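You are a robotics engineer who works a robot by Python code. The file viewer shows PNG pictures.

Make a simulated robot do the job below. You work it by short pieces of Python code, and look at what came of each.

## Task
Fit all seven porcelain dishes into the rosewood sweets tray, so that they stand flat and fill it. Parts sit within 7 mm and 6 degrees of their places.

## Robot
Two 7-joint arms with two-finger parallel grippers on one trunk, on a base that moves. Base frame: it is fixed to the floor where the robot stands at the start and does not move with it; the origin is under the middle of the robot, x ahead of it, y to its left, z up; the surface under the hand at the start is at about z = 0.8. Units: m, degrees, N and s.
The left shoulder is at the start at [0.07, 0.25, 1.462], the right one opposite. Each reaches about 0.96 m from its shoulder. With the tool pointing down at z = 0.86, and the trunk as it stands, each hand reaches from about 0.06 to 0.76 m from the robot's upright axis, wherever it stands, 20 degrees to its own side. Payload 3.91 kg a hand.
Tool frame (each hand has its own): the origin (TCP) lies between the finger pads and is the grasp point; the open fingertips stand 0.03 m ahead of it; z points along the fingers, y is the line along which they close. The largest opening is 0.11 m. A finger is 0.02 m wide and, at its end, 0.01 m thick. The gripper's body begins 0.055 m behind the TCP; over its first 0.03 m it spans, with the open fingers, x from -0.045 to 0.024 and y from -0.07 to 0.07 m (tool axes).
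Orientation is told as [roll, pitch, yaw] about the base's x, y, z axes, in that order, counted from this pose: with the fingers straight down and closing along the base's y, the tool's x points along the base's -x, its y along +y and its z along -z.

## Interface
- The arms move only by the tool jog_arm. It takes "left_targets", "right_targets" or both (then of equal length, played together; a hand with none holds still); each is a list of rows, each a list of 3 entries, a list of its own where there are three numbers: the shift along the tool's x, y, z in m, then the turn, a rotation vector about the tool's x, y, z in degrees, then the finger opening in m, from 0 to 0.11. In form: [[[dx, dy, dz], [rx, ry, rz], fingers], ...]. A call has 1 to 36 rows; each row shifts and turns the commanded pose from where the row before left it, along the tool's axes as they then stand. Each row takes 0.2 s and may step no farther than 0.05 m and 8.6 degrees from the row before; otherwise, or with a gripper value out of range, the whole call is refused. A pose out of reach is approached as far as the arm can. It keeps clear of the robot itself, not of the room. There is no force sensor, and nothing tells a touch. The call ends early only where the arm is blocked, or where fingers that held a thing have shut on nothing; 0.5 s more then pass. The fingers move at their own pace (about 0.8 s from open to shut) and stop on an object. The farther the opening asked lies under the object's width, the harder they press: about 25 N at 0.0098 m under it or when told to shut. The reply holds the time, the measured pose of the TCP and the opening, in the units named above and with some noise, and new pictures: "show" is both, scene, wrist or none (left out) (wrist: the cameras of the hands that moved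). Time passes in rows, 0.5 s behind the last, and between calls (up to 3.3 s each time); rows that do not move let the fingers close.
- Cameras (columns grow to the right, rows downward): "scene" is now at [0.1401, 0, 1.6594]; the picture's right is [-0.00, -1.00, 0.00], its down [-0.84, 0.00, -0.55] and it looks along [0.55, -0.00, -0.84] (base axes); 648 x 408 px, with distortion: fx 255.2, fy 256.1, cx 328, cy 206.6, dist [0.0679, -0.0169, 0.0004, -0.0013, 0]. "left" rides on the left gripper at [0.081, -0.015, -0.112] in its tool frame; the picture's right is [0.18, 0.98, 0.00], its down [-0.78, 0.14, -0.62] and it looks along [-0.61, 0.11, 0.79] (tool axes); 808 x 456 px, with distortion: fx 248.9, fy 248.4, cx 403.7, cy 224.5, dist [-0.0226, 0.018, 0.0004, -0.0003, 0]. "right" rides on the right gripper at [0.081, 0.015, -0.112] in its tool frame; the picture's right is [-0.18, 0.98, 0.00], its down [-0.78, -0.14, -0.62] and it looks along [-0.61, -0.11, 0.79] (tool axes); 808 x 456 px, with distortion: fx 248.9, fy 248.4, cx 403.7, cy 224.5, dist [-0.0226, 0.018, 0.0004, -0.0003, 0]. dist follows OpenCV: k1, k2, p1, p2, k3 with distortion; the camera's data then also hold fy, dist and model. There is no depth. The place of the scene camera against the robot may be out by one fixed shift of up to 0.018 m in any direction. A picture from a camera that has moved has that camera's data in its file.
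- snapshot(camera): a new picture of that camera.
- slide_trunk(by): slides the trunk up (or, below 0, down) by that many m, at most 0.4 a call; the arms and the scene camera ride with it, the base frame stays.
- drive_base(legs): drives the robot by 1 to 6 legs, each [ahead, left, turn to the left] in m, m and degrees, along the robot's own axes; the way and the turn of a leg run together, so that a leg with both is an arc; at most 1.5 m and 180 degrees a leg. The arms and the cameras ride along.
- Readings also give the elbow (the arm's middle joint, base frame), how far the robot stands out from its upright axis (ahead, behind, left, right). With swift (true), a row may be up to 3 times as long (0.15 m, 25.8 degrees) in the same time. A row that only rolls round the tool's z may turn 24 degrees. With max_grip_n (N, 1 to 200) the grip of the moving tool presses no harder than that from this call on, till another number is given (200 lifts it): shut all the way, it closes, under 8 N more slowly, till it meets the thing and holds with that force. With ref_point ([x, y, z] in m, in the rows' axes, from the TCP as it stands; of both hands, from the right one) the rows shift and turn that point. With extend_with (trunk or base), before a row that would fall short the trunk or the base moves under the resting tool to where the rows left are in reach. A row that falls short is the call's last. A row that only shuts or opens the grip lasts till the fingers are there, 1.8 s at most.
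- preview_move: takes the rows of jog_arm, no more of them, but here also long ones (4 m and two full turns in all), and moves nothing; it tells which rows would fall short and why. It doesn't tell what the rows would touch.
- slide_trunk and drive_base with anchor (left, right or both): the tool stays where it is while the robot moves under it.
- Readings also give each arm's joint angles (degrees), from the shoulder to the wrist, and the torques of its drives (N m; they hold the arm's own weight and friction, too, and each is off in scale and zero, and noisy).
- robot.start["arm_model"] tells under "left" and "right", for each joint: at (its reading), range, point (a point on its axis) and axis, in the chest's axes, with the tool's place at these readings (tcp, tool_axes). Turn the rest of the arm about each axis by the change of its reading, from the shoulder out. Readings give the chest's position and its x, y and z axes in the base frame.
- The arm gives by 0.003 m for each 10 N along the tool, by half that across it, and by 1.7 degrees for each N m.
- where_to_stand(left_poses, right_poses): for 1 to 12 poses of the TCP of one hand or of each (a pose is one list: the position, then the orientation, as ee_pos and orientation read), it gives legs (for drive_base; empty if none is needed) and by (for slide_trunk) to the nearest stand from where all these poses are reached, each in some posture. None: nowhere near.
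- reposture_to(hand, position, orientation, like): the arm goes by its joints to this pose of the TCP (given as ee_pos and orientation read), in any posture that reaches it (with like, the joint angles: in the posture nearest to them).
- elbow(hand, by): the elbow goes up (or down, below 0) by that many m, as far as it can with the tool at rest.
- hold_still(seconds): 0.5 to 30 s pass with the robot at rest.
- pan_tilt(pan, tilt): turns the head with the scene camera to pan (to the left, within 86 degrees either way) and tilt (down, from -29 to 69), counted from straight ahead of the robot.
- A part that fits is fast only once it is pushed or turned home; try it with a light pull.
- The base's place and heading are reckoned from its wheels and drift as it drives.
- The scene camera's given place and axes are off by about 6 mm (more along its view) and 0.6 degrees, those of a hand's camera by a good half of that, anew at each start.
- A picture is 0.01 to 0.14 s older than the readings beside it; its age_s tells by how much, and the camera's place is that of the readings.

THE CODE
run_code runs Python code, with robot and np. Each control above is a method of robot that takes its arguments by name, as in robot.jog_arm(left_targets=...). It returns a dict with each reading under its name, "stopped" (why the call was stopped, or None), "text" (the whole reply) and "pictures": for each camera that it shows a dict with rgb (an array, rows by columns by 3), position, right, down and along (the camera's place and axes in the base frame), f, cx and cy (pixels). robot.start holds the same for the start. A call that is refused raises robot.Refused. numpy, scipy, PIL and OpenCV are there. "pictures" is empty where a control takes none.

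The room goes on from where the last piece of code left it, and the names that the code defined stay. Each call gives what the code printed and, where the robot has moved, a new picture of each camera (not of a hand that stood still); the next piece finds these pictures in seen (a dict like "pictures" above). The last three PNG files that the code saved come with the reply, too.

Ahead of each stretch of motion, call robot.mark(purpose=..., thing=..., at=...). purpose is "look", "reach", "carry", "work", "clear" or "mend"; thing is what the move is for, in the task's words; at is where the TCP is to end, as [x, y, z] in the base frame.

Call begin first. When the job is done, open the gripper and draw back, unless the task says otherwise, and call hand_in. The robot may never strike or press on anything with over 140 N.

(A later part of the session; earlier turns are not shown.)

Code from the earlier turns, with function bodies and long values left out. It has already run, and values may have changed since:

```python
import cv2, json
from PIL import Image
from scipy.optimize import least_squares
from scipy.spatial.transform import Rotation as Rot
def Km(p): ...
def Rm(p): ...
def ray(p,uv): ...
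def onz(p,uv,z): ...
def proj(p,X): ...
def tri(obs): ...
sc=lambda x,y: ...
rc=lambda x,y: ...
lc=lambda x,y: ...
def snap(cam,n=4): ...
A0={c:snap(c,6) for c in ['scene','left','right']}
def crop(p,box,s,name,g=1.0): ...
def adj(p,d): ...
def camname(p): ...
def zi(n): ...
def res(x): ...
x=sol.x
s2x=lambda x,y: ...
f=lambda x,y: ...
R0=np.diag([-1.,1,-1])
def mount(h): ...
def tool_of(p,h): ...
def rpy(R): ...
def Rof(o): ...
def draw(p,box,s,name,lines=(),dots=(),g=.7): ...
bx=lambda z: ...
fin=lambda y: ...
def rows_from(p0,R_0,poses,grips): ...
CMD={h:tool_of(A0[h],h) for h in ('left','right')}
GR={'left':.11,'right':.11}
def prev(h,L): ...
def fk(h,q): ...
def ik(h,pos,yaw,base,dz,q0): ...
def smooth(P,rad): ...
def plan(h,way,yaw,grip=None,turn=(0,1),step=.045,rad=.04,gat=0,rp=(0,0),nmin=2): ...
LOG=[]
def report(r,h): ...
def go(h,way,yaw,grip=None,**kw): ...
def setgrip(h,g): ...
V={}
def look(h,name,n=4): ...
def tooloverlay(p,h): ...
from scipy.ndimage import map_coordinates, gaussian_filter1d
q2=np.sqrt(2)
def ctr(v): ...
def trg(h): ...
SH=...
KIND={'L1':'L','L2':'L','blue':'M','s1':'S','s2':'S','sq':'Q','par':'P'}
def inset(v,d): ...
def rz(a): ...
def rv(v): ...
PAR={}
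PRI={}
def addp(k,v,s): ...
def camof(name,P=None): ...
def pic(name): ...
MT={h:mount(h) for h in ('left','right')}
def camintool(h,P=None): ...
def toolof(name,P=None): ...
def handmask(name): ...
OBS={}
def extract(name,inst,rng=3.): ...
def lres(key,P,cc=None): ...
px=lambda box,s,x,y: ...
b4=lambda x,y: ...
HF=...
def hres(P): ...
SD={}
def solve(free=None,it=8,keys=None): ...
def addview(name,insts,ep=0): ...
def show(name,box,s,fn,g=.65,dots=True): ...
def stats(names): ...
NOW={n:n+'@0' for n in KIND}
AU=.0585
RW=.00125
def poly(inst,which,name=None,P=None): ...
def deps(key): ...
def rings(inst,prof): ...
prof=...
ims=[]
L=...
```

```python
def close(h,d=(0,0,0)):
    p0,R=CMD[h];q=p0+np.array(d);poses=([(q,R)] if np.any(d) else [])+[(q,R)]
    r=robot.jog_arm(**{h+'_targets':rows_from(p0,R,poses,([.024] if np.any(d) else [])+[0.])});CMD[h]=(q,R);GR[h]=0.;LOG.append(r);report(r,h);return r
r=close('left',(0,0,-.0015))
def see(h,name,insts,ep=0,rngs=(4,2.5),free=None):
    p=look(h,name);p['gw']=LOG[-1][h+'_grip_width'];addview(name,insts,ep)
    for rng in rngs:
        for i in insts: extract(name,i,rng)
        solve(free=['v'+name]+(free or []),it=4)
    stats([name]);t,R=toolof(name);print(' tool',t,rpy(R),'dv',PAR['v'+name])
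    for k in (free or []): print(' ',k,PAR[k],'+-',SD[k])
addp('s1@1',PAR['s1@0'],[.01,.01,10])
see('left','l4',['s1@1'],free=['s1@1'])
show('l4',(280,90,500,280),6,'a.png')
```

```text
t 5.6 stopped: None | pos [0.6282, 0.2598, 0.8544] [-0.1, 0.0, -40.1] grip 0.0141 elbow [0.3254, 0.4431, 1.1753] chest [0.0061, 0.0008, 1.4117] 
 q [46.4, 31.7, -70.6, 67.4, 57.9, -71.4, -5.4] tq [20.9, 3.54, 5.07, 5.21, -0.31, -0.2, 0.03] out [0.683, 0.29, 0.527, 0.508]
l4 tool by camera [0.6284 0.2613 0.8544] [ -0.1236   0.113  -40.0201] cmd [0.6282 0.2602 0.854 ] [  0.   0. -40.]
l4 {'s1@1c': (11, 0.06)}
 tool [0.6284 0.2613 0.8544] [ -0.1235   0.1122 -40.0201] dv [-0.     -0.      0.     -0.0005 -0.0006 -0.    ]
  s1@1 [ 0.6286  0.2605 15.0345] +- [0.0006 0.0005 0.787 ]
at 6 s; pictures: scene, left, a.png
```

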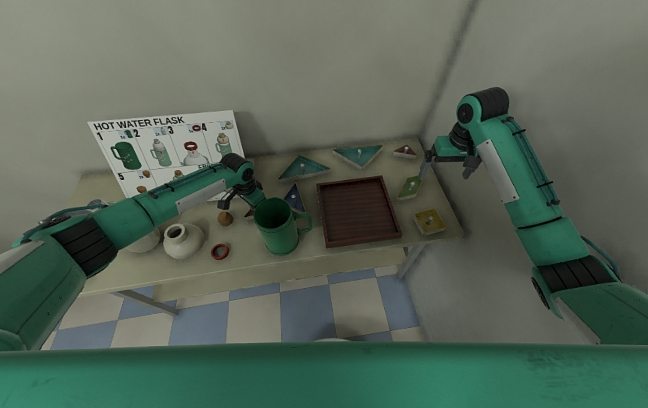

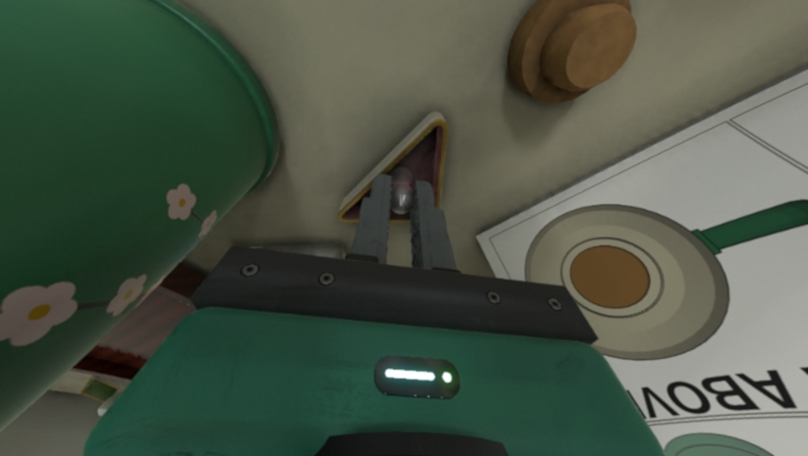

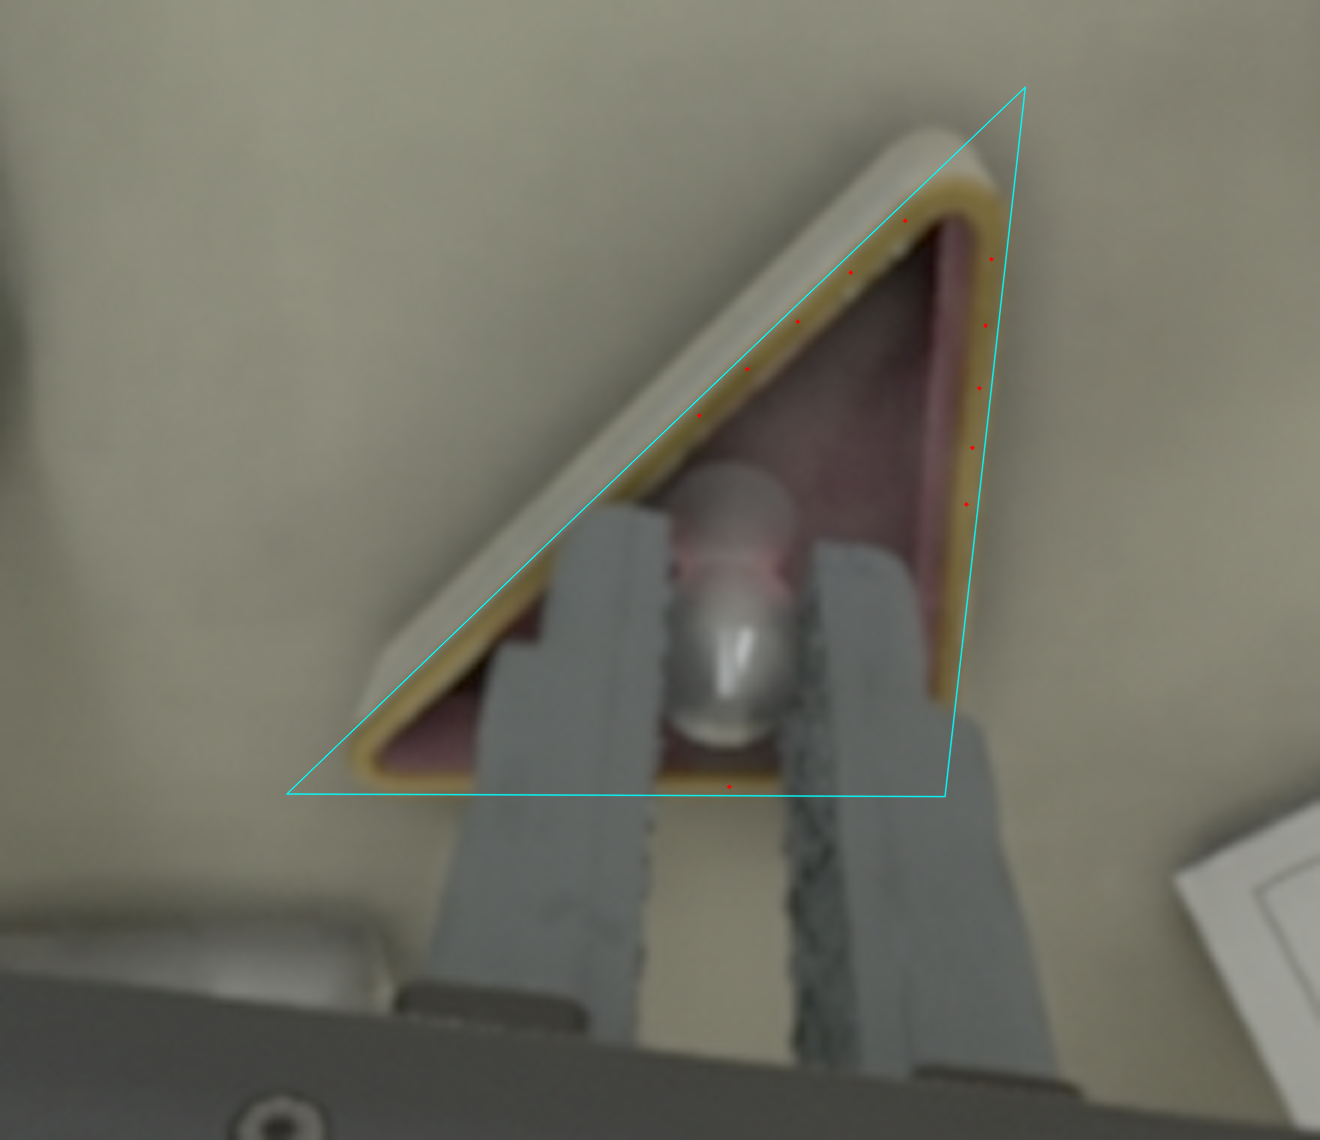

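```python
from scipy.optimize import minimize
# slots in the tray's frame (x away, y left), units of AU; yaw of the shape's +x
SLOT={'L2':(4/3,0,180),'L1':(0,-4/3,90),'blue':(-4/3,4/3,135),'sq':(0,1,45),'s2':(1,5/3,-90),'s1':(-2/3,0,0),'par':(-1.5,-.5,-90)}
def outline(n):
    v=inset(SH[KIND[n]]*AU,PAR['d'+KIND[n]][0]-RW);E=[]
    for i in range(len(v)):
        a,b=v[i],v[(i+1)%len(v)];e=(b-a)/np.linalg.norm(b-a)
        ca=(v[i-1]-a)@e/np.linalg.norm(v[i-1]-a)>.5;cb=(v[(i+2)%len(v)]-b)@-e/np.linalg.norm(v[(i+2)%len(v)]-b)>.5
        E.append([a+e*(.009 if ca else .002),b-e*(.009 if cb else .002)])
    return np.array(E)
def gaps(poses,OL=None):
    E={n:(OL[n] if OL else outline(n))@rz(o[2])[:2,:2].T+o[:2] for n,o in poses.items()}
    w=(SH['T']*PAR['ti'][0])[::-1];E['wall']=np.stack([w,np.roll(w,-1,0)],1);out={};ns=list(E)
    for ia,a in enumerate(ns):
        for b in ns[ia+1:]:
            for i,(p,q) in enumerate(E[a]):
                L=np.linalg.norm(q-p);e=(q-p)/L;no=np.array([e[1],-e[0]])
                for (r,s) in E[b]:
                    if (s-r)@e/np.linalg.norm(s-r)>-.95 or abs(((r+s)/2-p)@no)>.015: continue
                    s0,s1=(s-p)@e,(r-p)@e;lo,hi=max(0,s0),min(L,s1)
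                    if hi-lo<.015: continue
                    out[f'{a}{i}-{b}']=np.interp([lo,hi],[s0,s1],[(s-p)@no,(r-p)@no])*1000
    return out
def layout(fixed={}):
    fr=[n for n in SLOT if n not in fixed];OL={n:outline(n) for n in SLOT}
    mk=lambda x:{**fixed,**{n:np.array([SLOT[n][0]*AU+x[3*i]/1000,SLOT[n][1]*AU+x[3*i+1]/1000,SLOT[n][2]+x[3*i+2]]) for i,n in enumerate(fr)}}
    s=least_squares(lambda x:np.r_[np.exp(-np.concatenate(list(gaps(mk(x),OL).values()))/1.2),x*.01],np.zeros(3*len(fr)))
    return mk(s.x)
def t2w(o): T=PAR['tray'];return np.r_[rz(T[2])[:2,:2]@o[:2]+T[:2],o[2]+T[2]]
def w2t(o): T=PAR['tray'];return np.r_[rz(-T[2])[:2,:2]@(o[:2]-T[:2]),o[2]-T[2]]
def pg(G,only=None): print('  gaps mm',{k:tuple(float(a) for a in np.round(v,1)) for k,v in G.items() if only is None or only in k})
LAY=layout();pg(gaps(LAY))
for n in LAY:print(n,LAY[n],t2w(LAY[n]))
def hold(n,inst,name):
    t,R=toolof(name);U=R@R0;o=PAR[inst];d=U.T@(np.r_[o[:2],PAR['zr'][0]]-t);e=rpy(R)
    addp(n+'@h',[d[0],d[1],o[2]-e[2],d[2],-e[0],-e[1]],[.002,.002,3,.0003,.3,.5]);print('held',PAR[n+'@h'])
hold('s1','s1@1','l4')
T=t2w(LAY['s1']);yaw=T[2]-PAR['s1@h'][2];xy=T[:2]-rz(yaw)[:2,:2]@PAR['s1@h'][:2]
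robot.mark(purpose='carry',thing='small triangular porcelain dish (left)',at=[float(xy[0]),float(xy[1]),.863])
r=go('left',[[.630,.260,.925],[.675,.15,.945],[xy[0]+.003,xy[1]+.008,.915],[xy[0],xy[1],.876]],yaw,turn=(.2,.8),step=.04)
NOW['s1']='s1@h'
see('left','l5',['tray']+list(NOW.values()),free=['s1@h'])
show('l5',(100,0,808,330),2,'a.png')
```

```text
gaps mm {'L21-L1': (1.1, 1.1), 'L20-sq': (1.4, 1.4), 'L20-s2': (1.7, 1.7), 'L22-wall': (0.9, 0.9), 'L11-s1': (1.6, 1.7), 'L11-par': (1.4, 1.5), 'L12-wall': (0.9, 0.9), 'blue2-sq': (1.5, 1.4), 'blue2-par': (1.4, 1.5), 'blue0-wall': (1.3, 1.2), 'blue1-wall': (1.3, 1.2), 'sq1-s2': (1.7, 1.7), 'sq3-s1': (1.6, 1.7), 's22-wall': (1.4, 1.5), 's12-par': (1.4, 1.5), 'par0-wall': (1.6, 1.3)}
L2 [  0.0775  -0.0003 180.0083] [  0.7099  -0.0807 188.1968]
L1 [-0.0008 -0.0775 90.0039] [ 0.6434 -0.1683 98.1924]
blue [ -0.0775   0.0775 134.972 ] [  0.5454  -0.0257 143.1605]
sq [-0.0001  0.0582 45.0086] [ 0.6248 -0.0338 53.197 ]
s2 [  0.058    0.0969 -89.9964] [  0.6767   0.0128 -81.8079]
s1 [-0.0394  0.0006 -0.084 ] [ 0.5941 -0.0964  8.1045]
par [ -0.0873  -0.0284 -90.1525] [  0.5508  -0.1319 -81.964 ]
held [ 0.0007 -0.0003 55.0546 -0.0314  0.1235 -0.1122]
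13 rows
t 9.0 stopped: None | pos [0.5949, -0.096, 0.8767] [0.1, 0.0, -47.1] grip 0.0141 elbow [0.3813, 0.1974, 1.1642] chest [0.0057, -0.0021, 1.4098] 
 q [50.6, -5.0, -77.1, 51.3, 49.2, -77.5, 9.4] tq [23.55, -7.54, 4.86, 5.89, -0.08, 0.02, -0.08] out [0.662, 0.29, 0.312, 0.509]
l5 tool by camera [ 0.5948 -0.0943  0.8783] [  0.0765   0.3418 -47.1765] cmd [ 0.5938 -0.0957  0.876 ] [  0.       0.     -46.9501]
l5 {'trayi': (60, 0.15), 'trayo': (52, 0.12), 'L1@0c': (40, 0.18), 'blue@0c': (16, 0.18), 's1@hc': (11, 0.08), 'sq@0o': (10, 0.2)}
 tool [ 0.5953 -0.0949  0.8767] [  0.0255   0.2986 -47.1519] dv [ 0.0005 -0.0005 -0.0017 -0.0663  0.008   0.0249]
  s1@h [ 0.001  -0.0004 54.9537 -0.0314  0.1171 -0.0361] +- [0.0003 0.0004 0.7694 0.0003 0.2995 0.4863]
at 9 s; pictures: scene, left, a.png
```

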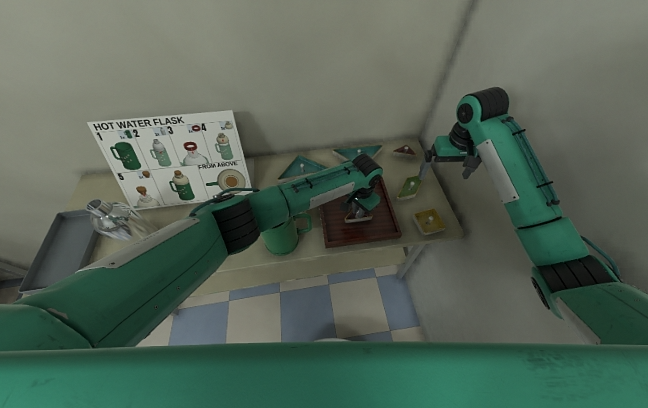

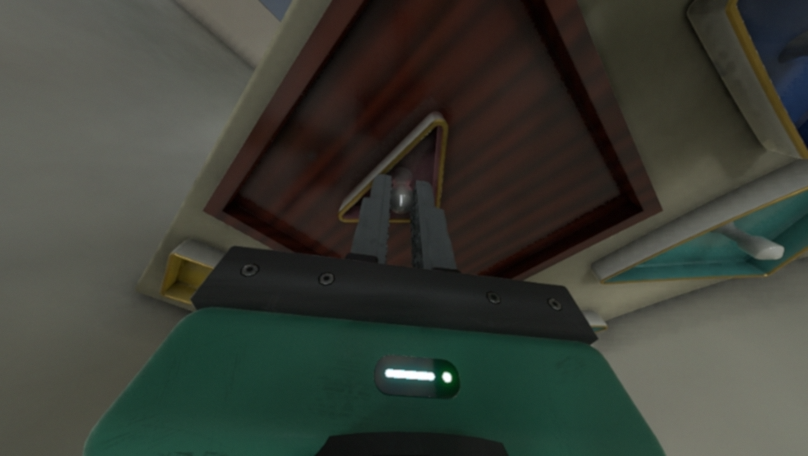

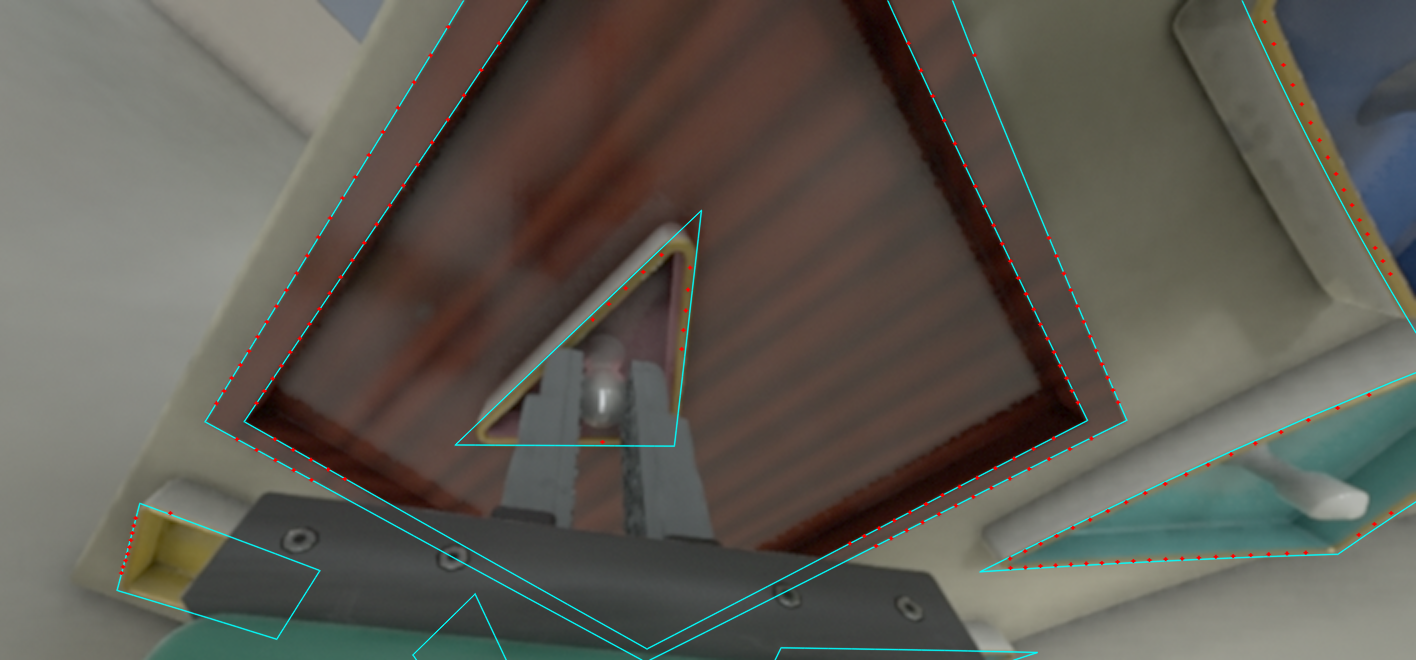

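```python
for k in PRI:
    if k[0]=='v': PRI[k]=(np.zeros(6),np.array([.0007]*3+[.08]*3))
def addview(name,insts,ep=0):
    V[name]['insts']=list(insts);V[name]['ep']=ep;addp('v'+name,np.zeros(6),[.0007]*3+[.08]*3)
solve(it=4)
for k in PAR:
    if k[0]!='v' or k in('vl5','vl4'):print(k,PAR[k]*(1000 if len(PAR[k])==1 else 1))
def wall(name,A,B,z0=.006,z1=-.036):
    q=pic(name);s=np.linspace(0,1,400);z=np.linspace(z0,z1,421)
    X=A+(B-A)*s[None,:,None]+z[:,None,None]*np.array([0,0,1.]);uv=proj(q,X).reshape(421,400,2).astype(np.float32)
    im=cv2.remap(q['rgbf'],uv[...,0],uv[...,1],cv2.INTER_CUBIC);im=np.ascontiguousarray((np.clip(im/np.percentile(im,99),0,1)**.55*255).astype(np.uint8))
    for k in range(0,36,5): cv2.line(im,(0,60+k*10),(25,60+k*10),(0,255,255),1);cv2.putText(im,str(k),(27,65+k*10),0,.45,(0,255,255))
    return im
Ti=poly('tray','i');Bo=poly('blue@0','o');Lo=poly('L1@0','o');To=poly('tray','o')
ims=[wall('l5',Ti[1],Ti[2]),wall('l5',Ti[2],Ti[3]),wall('l5',Ti[0],Ti[1]),wall('l5',Bo[2],Bo[0]),wall('l5',Lo[2],Lo[0]),wall('r1',Ti[2],Ti[3])]
Image.fromarray(np.vstack([np.hstack(ims[:3]),np.hstack(ims[3:])])).save('a.png')
crop(V['l5'],(520,0,808,300),4,'b.png',.5)
```

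```text
mleft [ 0.0009 -0.0017  0.0012 -0.4307  0.3395 -0.008 ]
mright [ 0.0003  0.0006  0.0013 -0.1059  0.1469 -0.0231]
mscene [-0.0034  0.0091  0.0216 -0.2327 -0.2397  0.6321]
zr [823.7395]
zt [828.7177]
ti [116.7303]
to [127.3694]
tf [8.]
tray [ 0.633  -0.0912  8.1489]
screw [ 0.0229 -0.0643  0.0252  0.0459]
tip [0.0095 0.029  0.0005]
L1@0 [ 0.8263  0.108  13.9858]
L2@0 [  0.8983  -0.1209 185.7052]
blue@0 [  0.6772   0.132  108.135 ]
s1@0 [ 0.6277  0.2602 15.2922]
s2@0 [  0.909   -0.3117 -15.6267]
sq@0 [ 0.5801 -0.3375 16.0931]
par@0 [  0.7293  -0.3044 -29.9222]
dL [2.0961]
dM [2.2778]
dS [2.4366]
dQ [2.2862]
dP [2.5661]
s1@1 [ 0.6284  0.2606 15.0316]
vl4 [-0.     -0.      0.0001 -0.0015 -0.0023 -0.    ]
s1@h [ 0.001  -0.0004 54.9886 -0.0314  0.1194 -0.0576]
vl5 [ 0.0001 -0.0003 -0.0012 -0.0456 -0.0374  0.0378]
at 9 s; pictures: a.png, b.png
```

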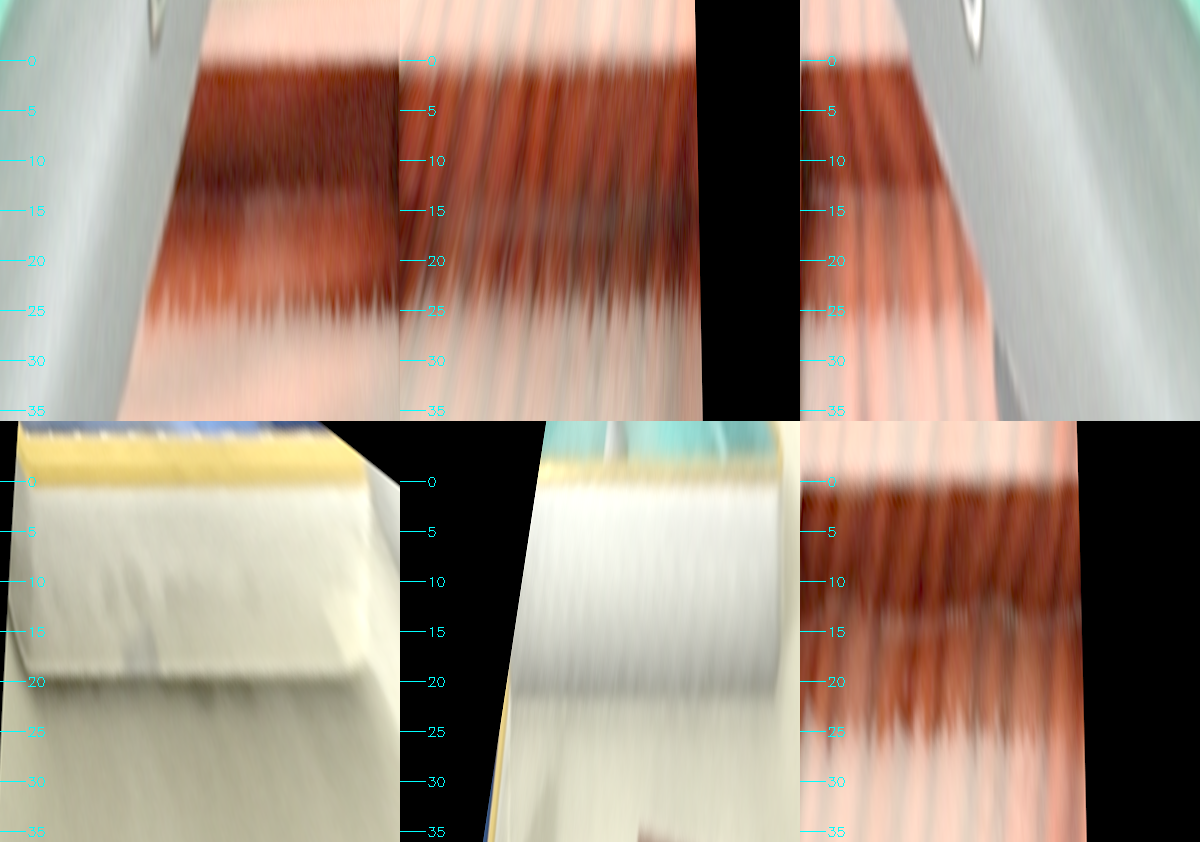

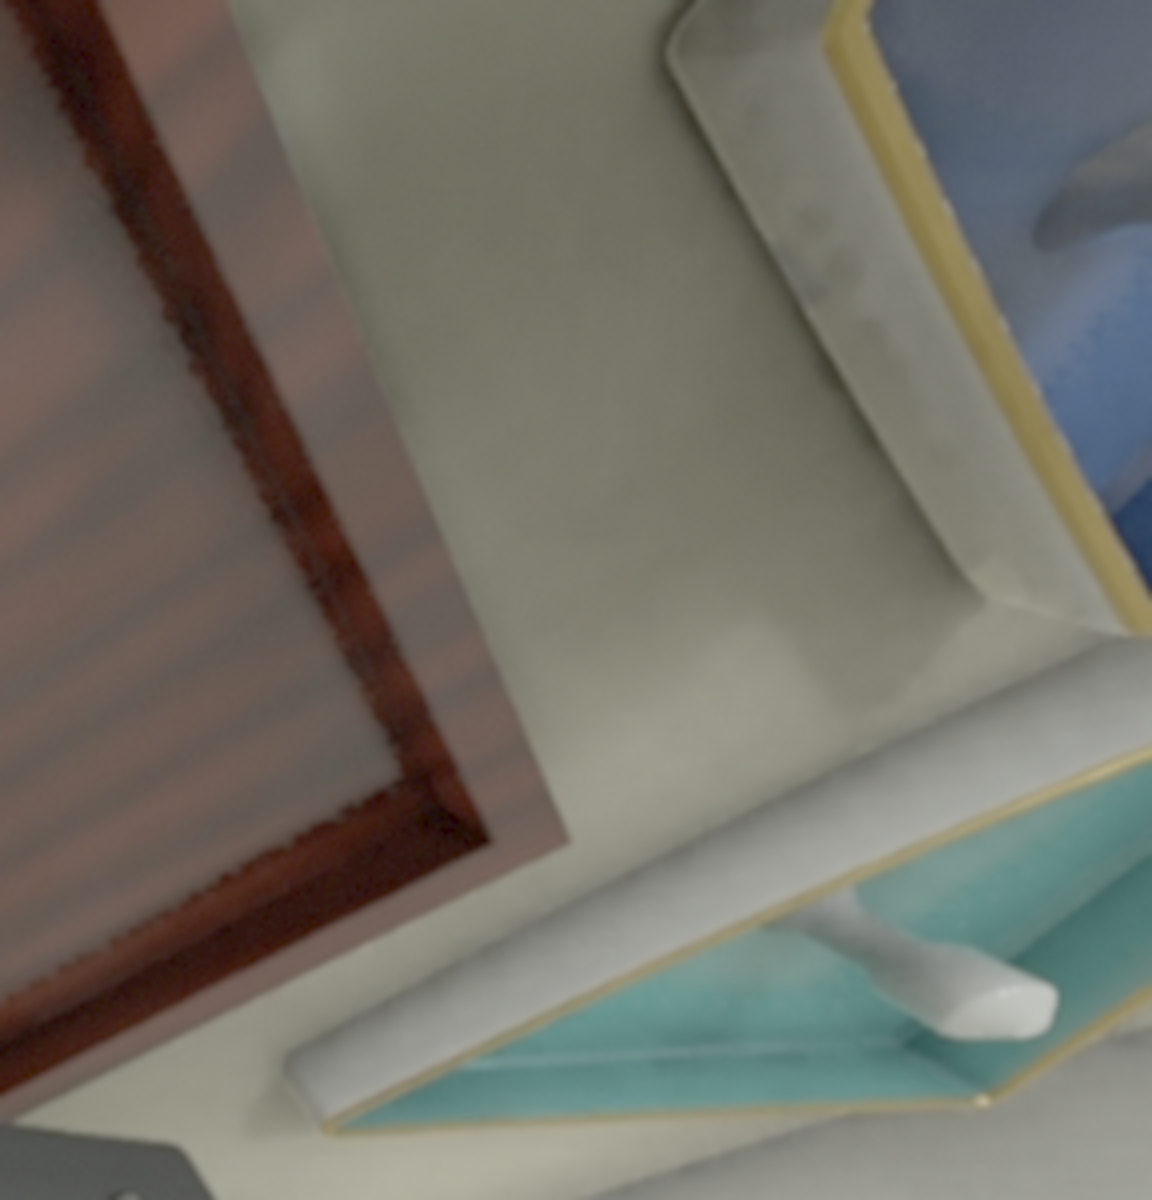

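```python
def handmask(name):
    p=V[name];H,Wd=p['rgb'].shape[:2];m=np.zeros((H,Wd),np.uint8);q=pic(name)
    if p['cam']!='scene':
        t,R=toolof(name);g=p.get('gw',p.get('grip',.11))/2
        def box(xs,ys,zs):
            X=np.array([[a,b,c] for a in xs for b in ys for c in zs])@R.T+t
            cv2.fillConvexPoly(m,cv2.convexHull(np.clip(proj(q,X),-4000,4000).round().astype(np.int32)),1)
        for s in (1,-1):
            box((-.01,.01),(s*(g+.0005),s*(g+.011)),(.029,-.055));box((-.011,.011),(s*(g+.001),s*(g+.015)),(.005,-.055));box((-.018,.018),(s*g,s*(g+.016)),(-.053,-.07))
        box((-.03,.022),(-.056,.056),(-.055,-.11))
    for hp in p.get('hide',[]): cv2.fillPoly(m,[np.array(hp,np.int32)],1)
    a=np.linspace(0,2*np.pi,24);X=np.concatenate([np.c_[.523+.058*np.cos(a),.164+.058*np.sin(a),a*0+z] for z in np.linspace(.8,.982,8)])
    c=(X-q['position'])@Rm(q).T;ok=c[:,2]>.35*np.linalg.norm(c,axis=1)
    if ok.sum()>3: cv2.fillConvexPoly(m,cv2.convexHull(proj(q,X[ok]).round().astype(np.int32)),1)
    m[:2]=1;m[-2:]=1;m[:,:2]=1;m[:,-2:]=1
    return m
DH=.0205
def occl(name,inst):
    q=pic(name);m=handmask(name)
    def fill(X):
        c=(X-q['position'])@Rm(q).T;ok=c[:,2]>.3*np.linalg.norm(c,axis=1)
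        if ok.sum()>3: cv2.fillConvexPoly(m,cv2.convexHull(proj(q,X[ok]).round().astype(np.int32)),1)
    for i in V[name]['insts']:
        if i=='tray': continue
        Pw=poly(i,'o',name);a=np.linspace(0,2*np.pi,12)
        fill(np.concatenate([Pw.mean(0)+np.c_[.008*np.cos(a),.008*np.sin(a),a*0+z] for z in (0,.017)]))
        st=i.split('@')[1][0]
        if i!=inst and (st=='h' or (st=='t' and inst=='tray')):
            E=np.roll(Pw,-1,0)-Pw;E/=np.linalg.norm(E,axis=1)[:,None];cut=np.where((E*-np.roll(E,1,0)).sum(1)>.5,.008,.001)[:,None]
            X=np.r_[Pw+E*cut,Pw-np.roll(E,1,0)*cut]
            zlow=max(Pw[:,2].mean()-DH,poly(inst,'o',name)[:,2].mean());Y=X.copy();Y[:,2]=min(zlow,Pw[:,2].mean());fill(np.r_[X,Y])
    return m
def extract(name,inst,rng=3.):
    q=pic(name);img=q['rgbf'];m=occl(name,inst);H,Wd=m.shape
    for which in (('i','o') if inst=='tray' else ('o',) if inst[:2]=='sq' else ('c',)):
        Pw=poly(inst,which,name);out=[];N=len(Pw)
        for i in range(N):
            A,B=Pw[i],Pw[(i+1)%N];L=np.linalg.norm(B-A);e=(B-A)/L;nout=np.array([e[1],-e[0],0])
            inside=(q['position']-A)@nout<0
            if inst=='tray' and not inside and which=='o': continue
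            ca=(Pw[i-1]-A)@e/np.linalg.norm(Pw[i-1]-A)>.5;cb=(Pw[(i+2)%N]-B)@-e/np.linalg.norm(Pw[(i+2)%N]-B)>.5
            for s in np.linspace(.011 if ca else .006,L-(.011 if cb else .006),int(L/.005)):
                X=A+e*s;c=Rm(q)@(X-q['position'])
                if c[2]<.42*np.linalg.norm(c): continue
                u0,u1,u2=proj(q,[X,X+e*.001,X+nout*.001]);tg=(u1-u0);pl=np.linalg.norm(tg);tg/=pl;nn=np.array([tg[1],-tg[0]]);k=(u2-u0)@nn
                if k<0: nn=-nn;k=-k
                hw=max(1.3*k,1.);core=(hw+2. if which=='c' else 2);ext=rng+core+.4;o=np.arange(-ext,ext+.01,.2)
                G=u0+o[:,None,None]*nn+(np.linspace(-1.8,1.8,5)*pl)[None,:,None]*tg
                Gi=G.round().astype(int)
                if Gi.min()<0 or Gi[...,0].max()>=Wd or Gi[...,1].max()>=H or m[Gi[...,1],Gi[...,0]][np.abs(o)<core-.7].any(): continue
                pr=np.stack([map_coordinates(img[...,ch],[G[...,1],G[...,0]],order=1).mean(1) for ch in range(3)],1)
                win=np.abs(o)<=rng
                if inst=='tray':
                    d=gaussian_filter1d(pr.mean(1),3,order=1)*5;j=np.argmax(np.where(win,d,-1e9))
                    if d[j]<(6 if which=='o' else 2.5) or abs(o[j])>rng-.3: continue
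                    off=o[j]+.2*.5*(d[j-1]-d[j+1])/(d[j-1]-2*d[j]+d[j+1])
                else:
                    gd=np.minimum(pr[:,0],pr[:,1]*1.1)-pr[:,2]
                    if inst[:3]=='par': gd=(pr[:,0]-pr[:,2])*.6+(pr[:,0]-pr[:,1])
                    gd=gaussian_filter1d(gd,2)
                    if which=='o':
                        d=-gaussian_filter1d(gd,3,order=1)*5;j=np.argmax(np.where(win,d,-1e9))
                        if d[j]<3 or abs(o[j])>rng-.3: continue
                        off=o[j]+.2*.5*(d[j-1]-d[j+1])/(d[j-1]-2*d[j]+d[j+1])
                    else:
                        j=np.argmax(np.where(win,gaussian_filter1d(gd,hw*3),-1e9));w=int((hw+2.2)/.2)
                        if abs(o[j])>rng-.3: continue
                        lo,hi=gd[max(0,j-w):j+1][::-1],gd[j:j+w+1];ed=[]
                        for z in (lo,hi):
                            if z[0]-z.min()<5: break
                            th=(z[0]+z.min())/2;kk=np.argmax(z<th);ed.append((kk-1+(z[kk-1]-th)/(z[kk-1]-z[kk]))*.2)
                        if len(ed)<2: continue
                        off=o[j]+(ed[1]-ed[0])/2
                out.append([i,*(u0+off*nn)])
        OBS.pop((name,inst,which),None)
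        if len(out)>=3:
            out=np.array(out);n=cv2.undistortPointsIter(out[:,1:].reshape(-1,1,2).copy(),Km(q),np.array(q['dist']),None,None,(3,100,1e-10)).reshape(-1,2)
            OBS[(name,inst,which)]=(out[:,0].astype(int),np.c_[n,np.ones(len(n))],out[:,1:])
for i in V['l5']['insts']: extract('l5',i,2.5)
solve(free=['vl5','s1@h'],it=3);stats(['l5']);print(PAR['s1@h'])
addp('tf',.013,.002)
def heldpose(n,name):
    t,R=toolof(name);o=PAR[n+'@h'];U=R@R0;M=U@rv([o[4],o[5],0])@rz(o[2]);return t+U@[o[0],o[1],o[3]],M
def target_cmd(h,n,name,Tw,zrim):
    # command that moves the held dish from where it is seen to Tw, level
    c,M=heldpose(n,name);t,R=toolof(name);D=rz(Tw[2])@M.T
    tn=np.r_[Tw[:2],zrim]-D@(c-t)
    print(' dish now',c,Rot.from_matrix(M).as_euler('xyz',degrees=True),'shift mm',(tn-t)*1000,'turn',Rot.from_matrix(D).as_rotvec(degrees=True))
    return CMD[h][0]+tn-t,rpy(D@CMD[h][1])
LAY=layout();print(LAY['s1'])
pos,e=target_cmd('left','s1','l5',t2w(LAY['s1']),PAR['zt'][0]-.0125+DH-.0003)
r=go('left',[pos],e[2],rp=e[:2],nmin=3)
see('left','l6',['tray']+list(NOW.values()),free=['s1@h'])
target_cmd('left','s1','l6',t2w(LAY['s1']),PAR['zt'][0]-.0125+DH)
look('right','r2');addview('r2',['tray']+[v for k,v in NOW.items() if k!='s1'])
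show('l6',(280,90,500,280),6,'a.png');crop(V['r2'],(450,0,808,220),4,'b.png',.6)
```

```text
l5 {'trayi': (101, 0.08), 'trayo': (88, 0.08), 'L1@0c': (66, 0.12), 'L2@0c': (3, 0.27), 'blue@0c': (27, 0.16), 's1@hc': (29, 0.17), 'sq@0o': (25, 0.19)}
[ 0.001  -0.0001 55.4766 -0.0315  0.1372  0.0811]
[-0.0392  0.0005 -0.0894]
 dish now [ 0.5955 -0.0953  0.8456] [0.3909 0.0085 8.3436] shift mm [-1.4886 -0.7851 -9.2155] turn [-0.3856 -0.0642 -0.284 ]
3 rows
t 9.8 stopped: None | pos [0.5925, -0.0958, 0.8691] [-0.2, 0.0, -47.0] grip 0.0141 elbow [0.375, 0.1937, 1.161] chest [0.0048, -0.0012, 1.4112] 
 q [50.0, -5.4, -77.1, 50.3, 48.9, -76.4, 8.9] tq [20.5, -8.07, 3.14, 5.04, -0.15, 0.6, 0.02] out [0.661, 0.29, 0.313, 0.509]
l6 tool by camera [ 0.5927 -0.0961  0.8705] [ -0.092    0.0166 -47.0753] cmd [ 0.5923 -0.0964  0.8668] [ -0.2156  -0.3261 -47.2335]
l6 {'trayi': (97, 0.07), 'trayo': (83, 0.08), 'L1@0c': (60, 0.13), 'L2@0c': (5, 0.17), 'blue@0c': (15, 0.09), 's1@hc': (27, 0.12), 'sq@0o': (23, 0.23)}
 tool [ 0.5924 -0.0957  0.8696] [ -0.1759  -0.049  -47.1275] dv [-0.0002  0.0006 -0.0009 -0.1052  0.0167 -0.0522]
  s1@h [ 0.001  -0.0001 55.4978 -0.0316  0.1364  0.1879] +- [0.0002 0.0001 0.1939 0.0003 0.2917 0.432 ]
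 dish now [ 0.593  -0.0966  0.8381] [0.0921 0.1112 8.3701] shift mm [ 0.9916  0.3356 -1.3401] turn [-0.0753 -0.1232 -0.3104]
r2 tool by camera [ 0.6098 -0.3196  1.0478] [-0.024   0.1076 -0.1333] cmd [ 0.6101 -0.3178  1.0464] [-0.0858  0.1363  0.0217]
at 10 s; pictures: scene, left, a.png, b.png
```

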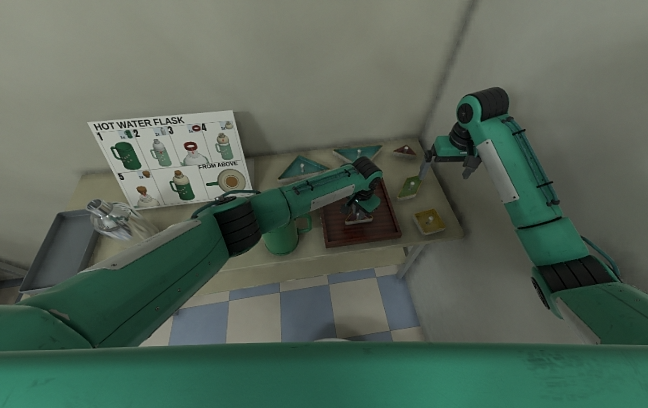

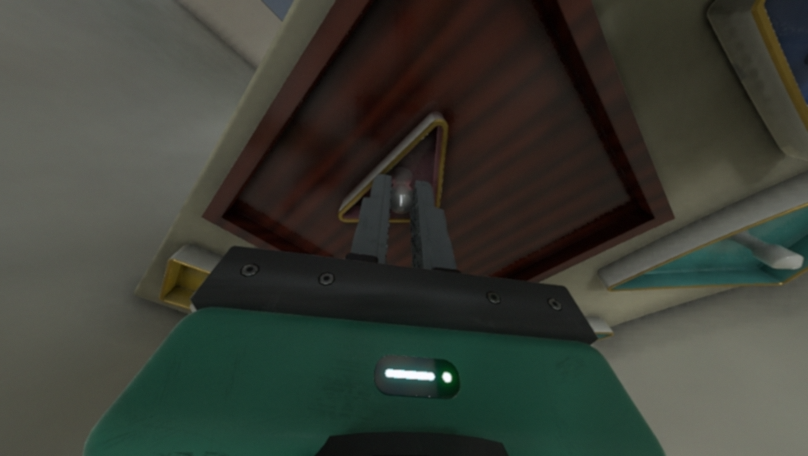

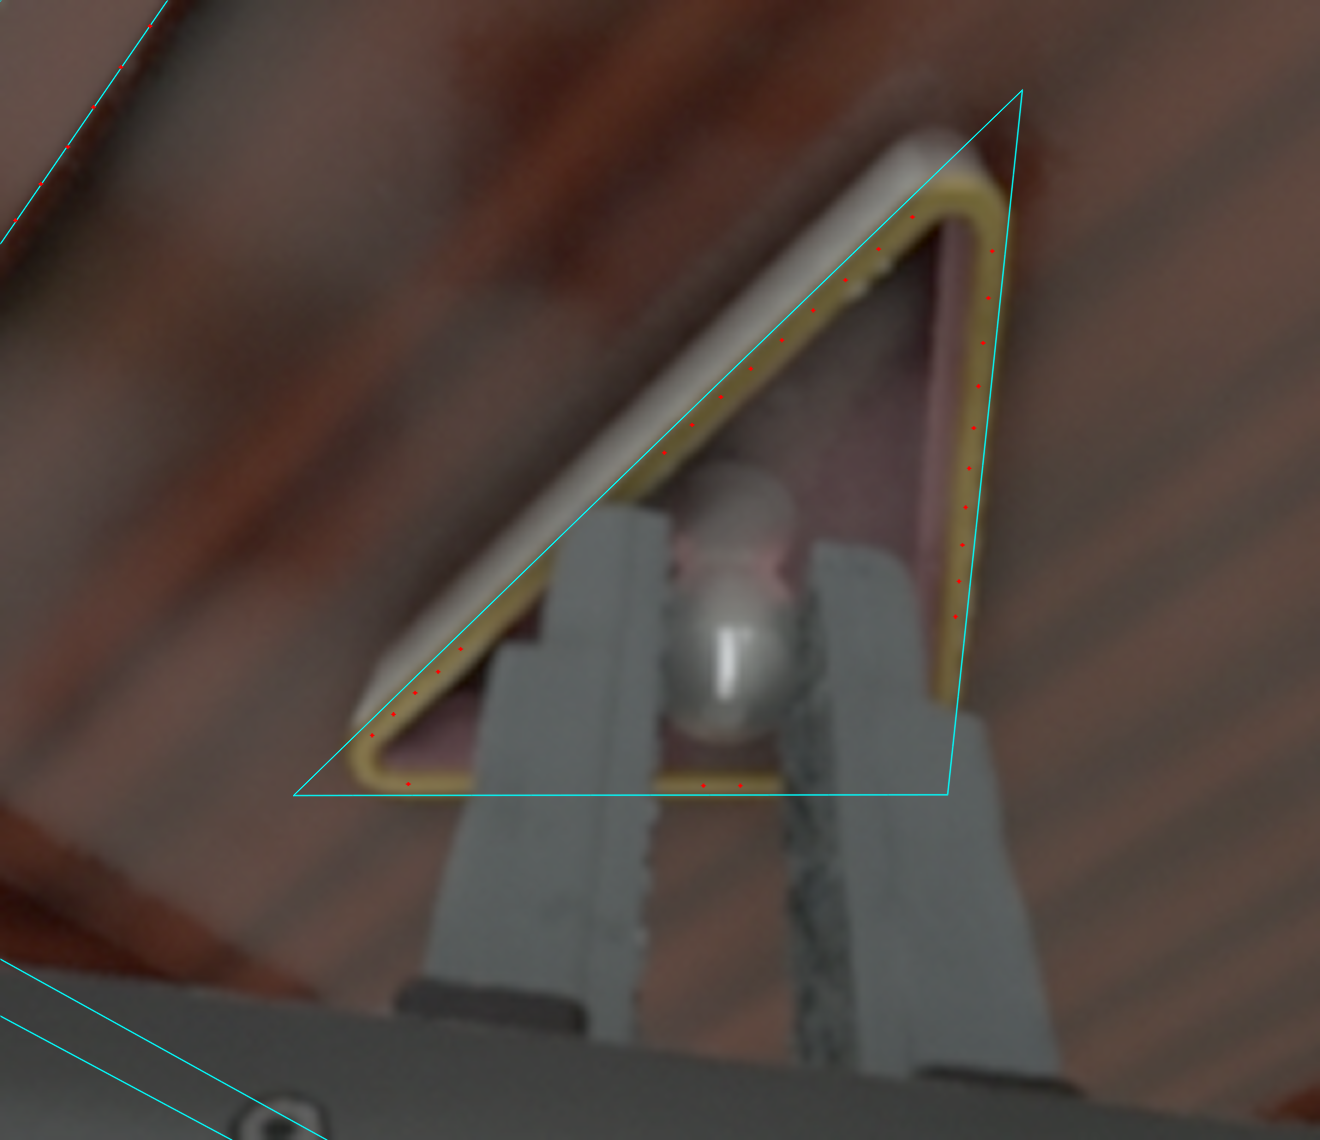

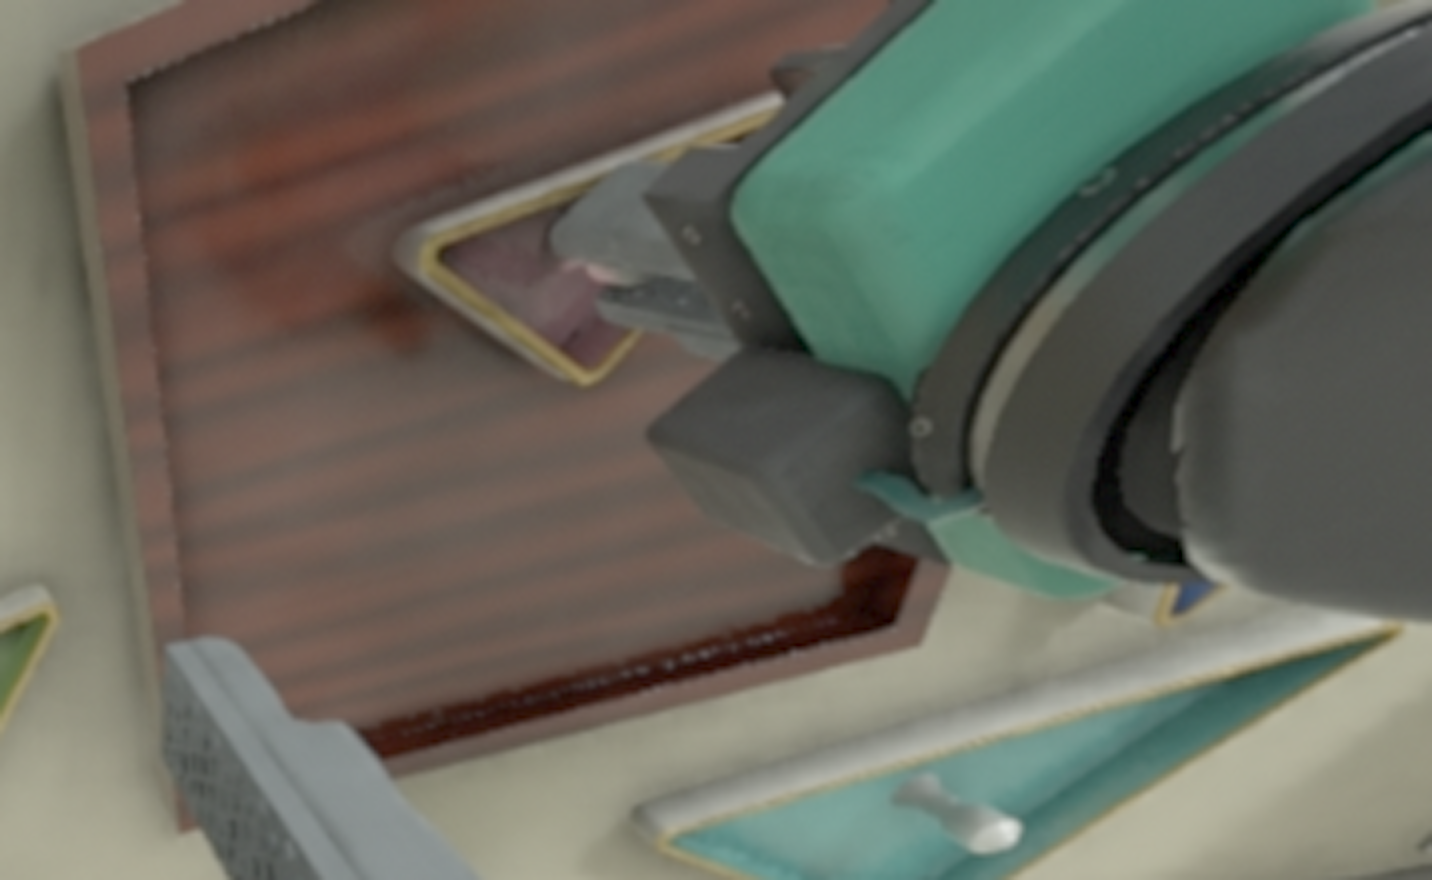

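```python
DH=.022;addp('tf',.0145,.001)
c,M=heldpose('s1','l6');addp('s1@t0',[c[0],c[1],8.37],[.01,.01,10])
V['r2']['hide']=[[[608,105],[630,85],[610,48],[682,0],[808,0],[808,158],[720,152],[650,143]],[[586,60],[608,38],[640,35],[640,92],[598,80]]]
V['r2']['insts']=['tray','sq@0','par@0','L1@0','s1@t0']
for rng in (3,2):
    for i in V['r2']['insts']: extract('r2',i,rng)
    solve(free=['vr2','s1@t0'],it=3)
stats(['r2']);print(PAR['s1@t0'],SD['s1@t0'],c,t2w(LAY['s1']))
show('r2',(520,0,680,120),8,'a.png')
```

```text
r2 {'trayi': (72, 0.15), 'trayo': (36, 0.1), 'sq@0o': (64, 0.08), 'par@0c': (72, 0.07), 'L1@0c': (95, 0.13), 's1@t0c': (24, 0.08)}
[ 0.593  -0.0956  8.3992] [0.0003 0.0004 0.4885] [ 0.593  -0.0966  0.8381] [ 0.5941 -0.0963  8.0595]
at 10 s; pictures: a.png
```

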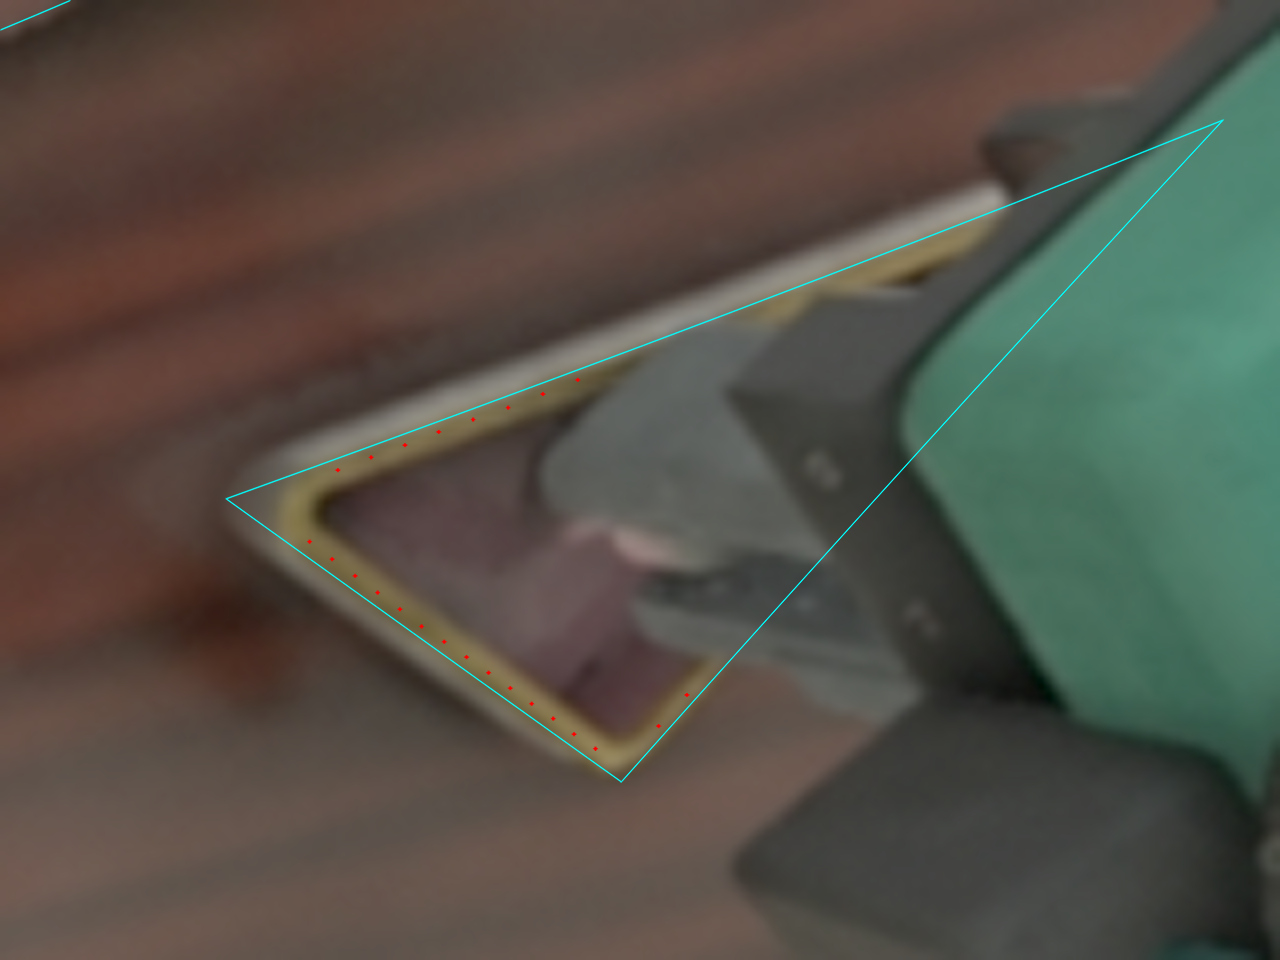

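```python
e=rpy(CMD['left'][1])
r=go('left',[CMD['left'][0]+[.0008,0,.001]],e[2]-.3,rp=e[:2],nmin=1)
see('left','l7',['tray']+list(NOW.values()),free=['s1@h'])
target_cmd('left','s1','l7',t2w(LAY['s1']),PAR['zt'][0]-.0125+DH)
q=np.array(r['left_joint angles'])
for l in [[.59,-.09,1.0,-40],[.52,.0,1.06,-30],[.44,.2,1.08,-20],[.42,.27,1.08,-20]]:
    q,e_,el=ik('left',l[:3],l[3],(0,0,0),-.05,q);print(l,q.round(),round(e_,1),el.round(2))
prev('left',[[.59,-.09,1.0,-40],[.52,.0,1.06,-30],[.44,.2,1.08,-20],[.42,.27,1.08,-20]])
print('liner',tri([(pic('s0'),np.array(s2x(217,429))),(pic('l0'),np.array([830,95]))]),onz(pic('s0'),[s2x(305,490)],.82),onz(pic('s0'),[s2x(217,429)],1.05))
print('vase',tri([(pic('s0'),np.array(s2x(367,477))),(pic('l0'),np.array([622,63]))]))
```

```text
2 rows
t 10.4 stopped: None | pos [0.5928, -0.0963, 0.8691] [-0.1, -0.1, -47.6] grip 0.0141 elbow [0.375, 0.1937, 1.161] chest [0.0053, -0.0015, 1.411] 
 q [50.1, -5.4, -77.2, 50.4, 48.9, -76.4, 8.5] tq [21.96, -6.49, 3.71, 5.75, -0.08, -0.08, 0.02] out [0.662, 0.29, 0.313, 0.509]
l7 tool by camera [ 0.5928 -0.0957  0.8699] [ -0.0509  -0.0623 -47.6644] cmd [ 0.5931 -0.0964  0.8678] [ -0.2156  -0.3261 -47.5335]
l7 {'trayi': (96, 0.08), 'trayo': (84, 0.08), 'L1@0c': (59, 0.11), 'L2@0c': (6, 0.18), 'blue@0c': (12, 0.08), 's1@hc': (27, 0.12), 'sq@0o': (22, 0.09)}
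 tool [ 0.5927 -0.0961  0.8696] [ -0.1635  -0.1069 -47.638 ] dv [ 0.     -0.0002 -0.0003 -0.1088  0.0532  0.0263]
  s1@h [ 0.001  -0.0001 55.5188 -0.0316  0.1405  0.2742] +- [0.0002 0.0001 0.1676 0.0003 0.2876 0.4132]
 dish now [ 0.5934 -0.097   0.838 ] [0.1249 0.1137 7.8806] shift mm [0.6131 0.7799 0.204 ] turn [-0.1079 -0.1299  0.1791]
[0.59, -0.09, 1.0, -40] [ 56.  -0. -72.  68.  52. -92.  22.] 0.0 [0.4  0.23 1.19]
[0.52, 0.0, 1.06, -30] [  52.   15.  -67.   97.   54. -103.   40.] 0.0 [0.38 0.34 1.18]
[0.44, 0.2, 1.08, -20] [  42.   46.  -59.  124.   61. -102.   46.] 0.0 [0.27 0.53 1.21]
[0.42, 0.27, 1.08, -20] [ 39.  58. -56. 127.  64. -95.  40.] 0.0 [0.22 0.58 1.24]
every row is in reach
liner (array([0.5308, 0.6157, 0.9824]), [array([7.6, 6. ]), array([33.4, 17.6])]) [[0.528  0.6073 0.82  ]] [[0.5092 0.5791 1.05  ]]
vase (array([0.5192, 0.4739, 0.8837]), [array([-0.4, -0.2]), array([-1.2, -0.5])])
at 10 s; pictures: scene
```

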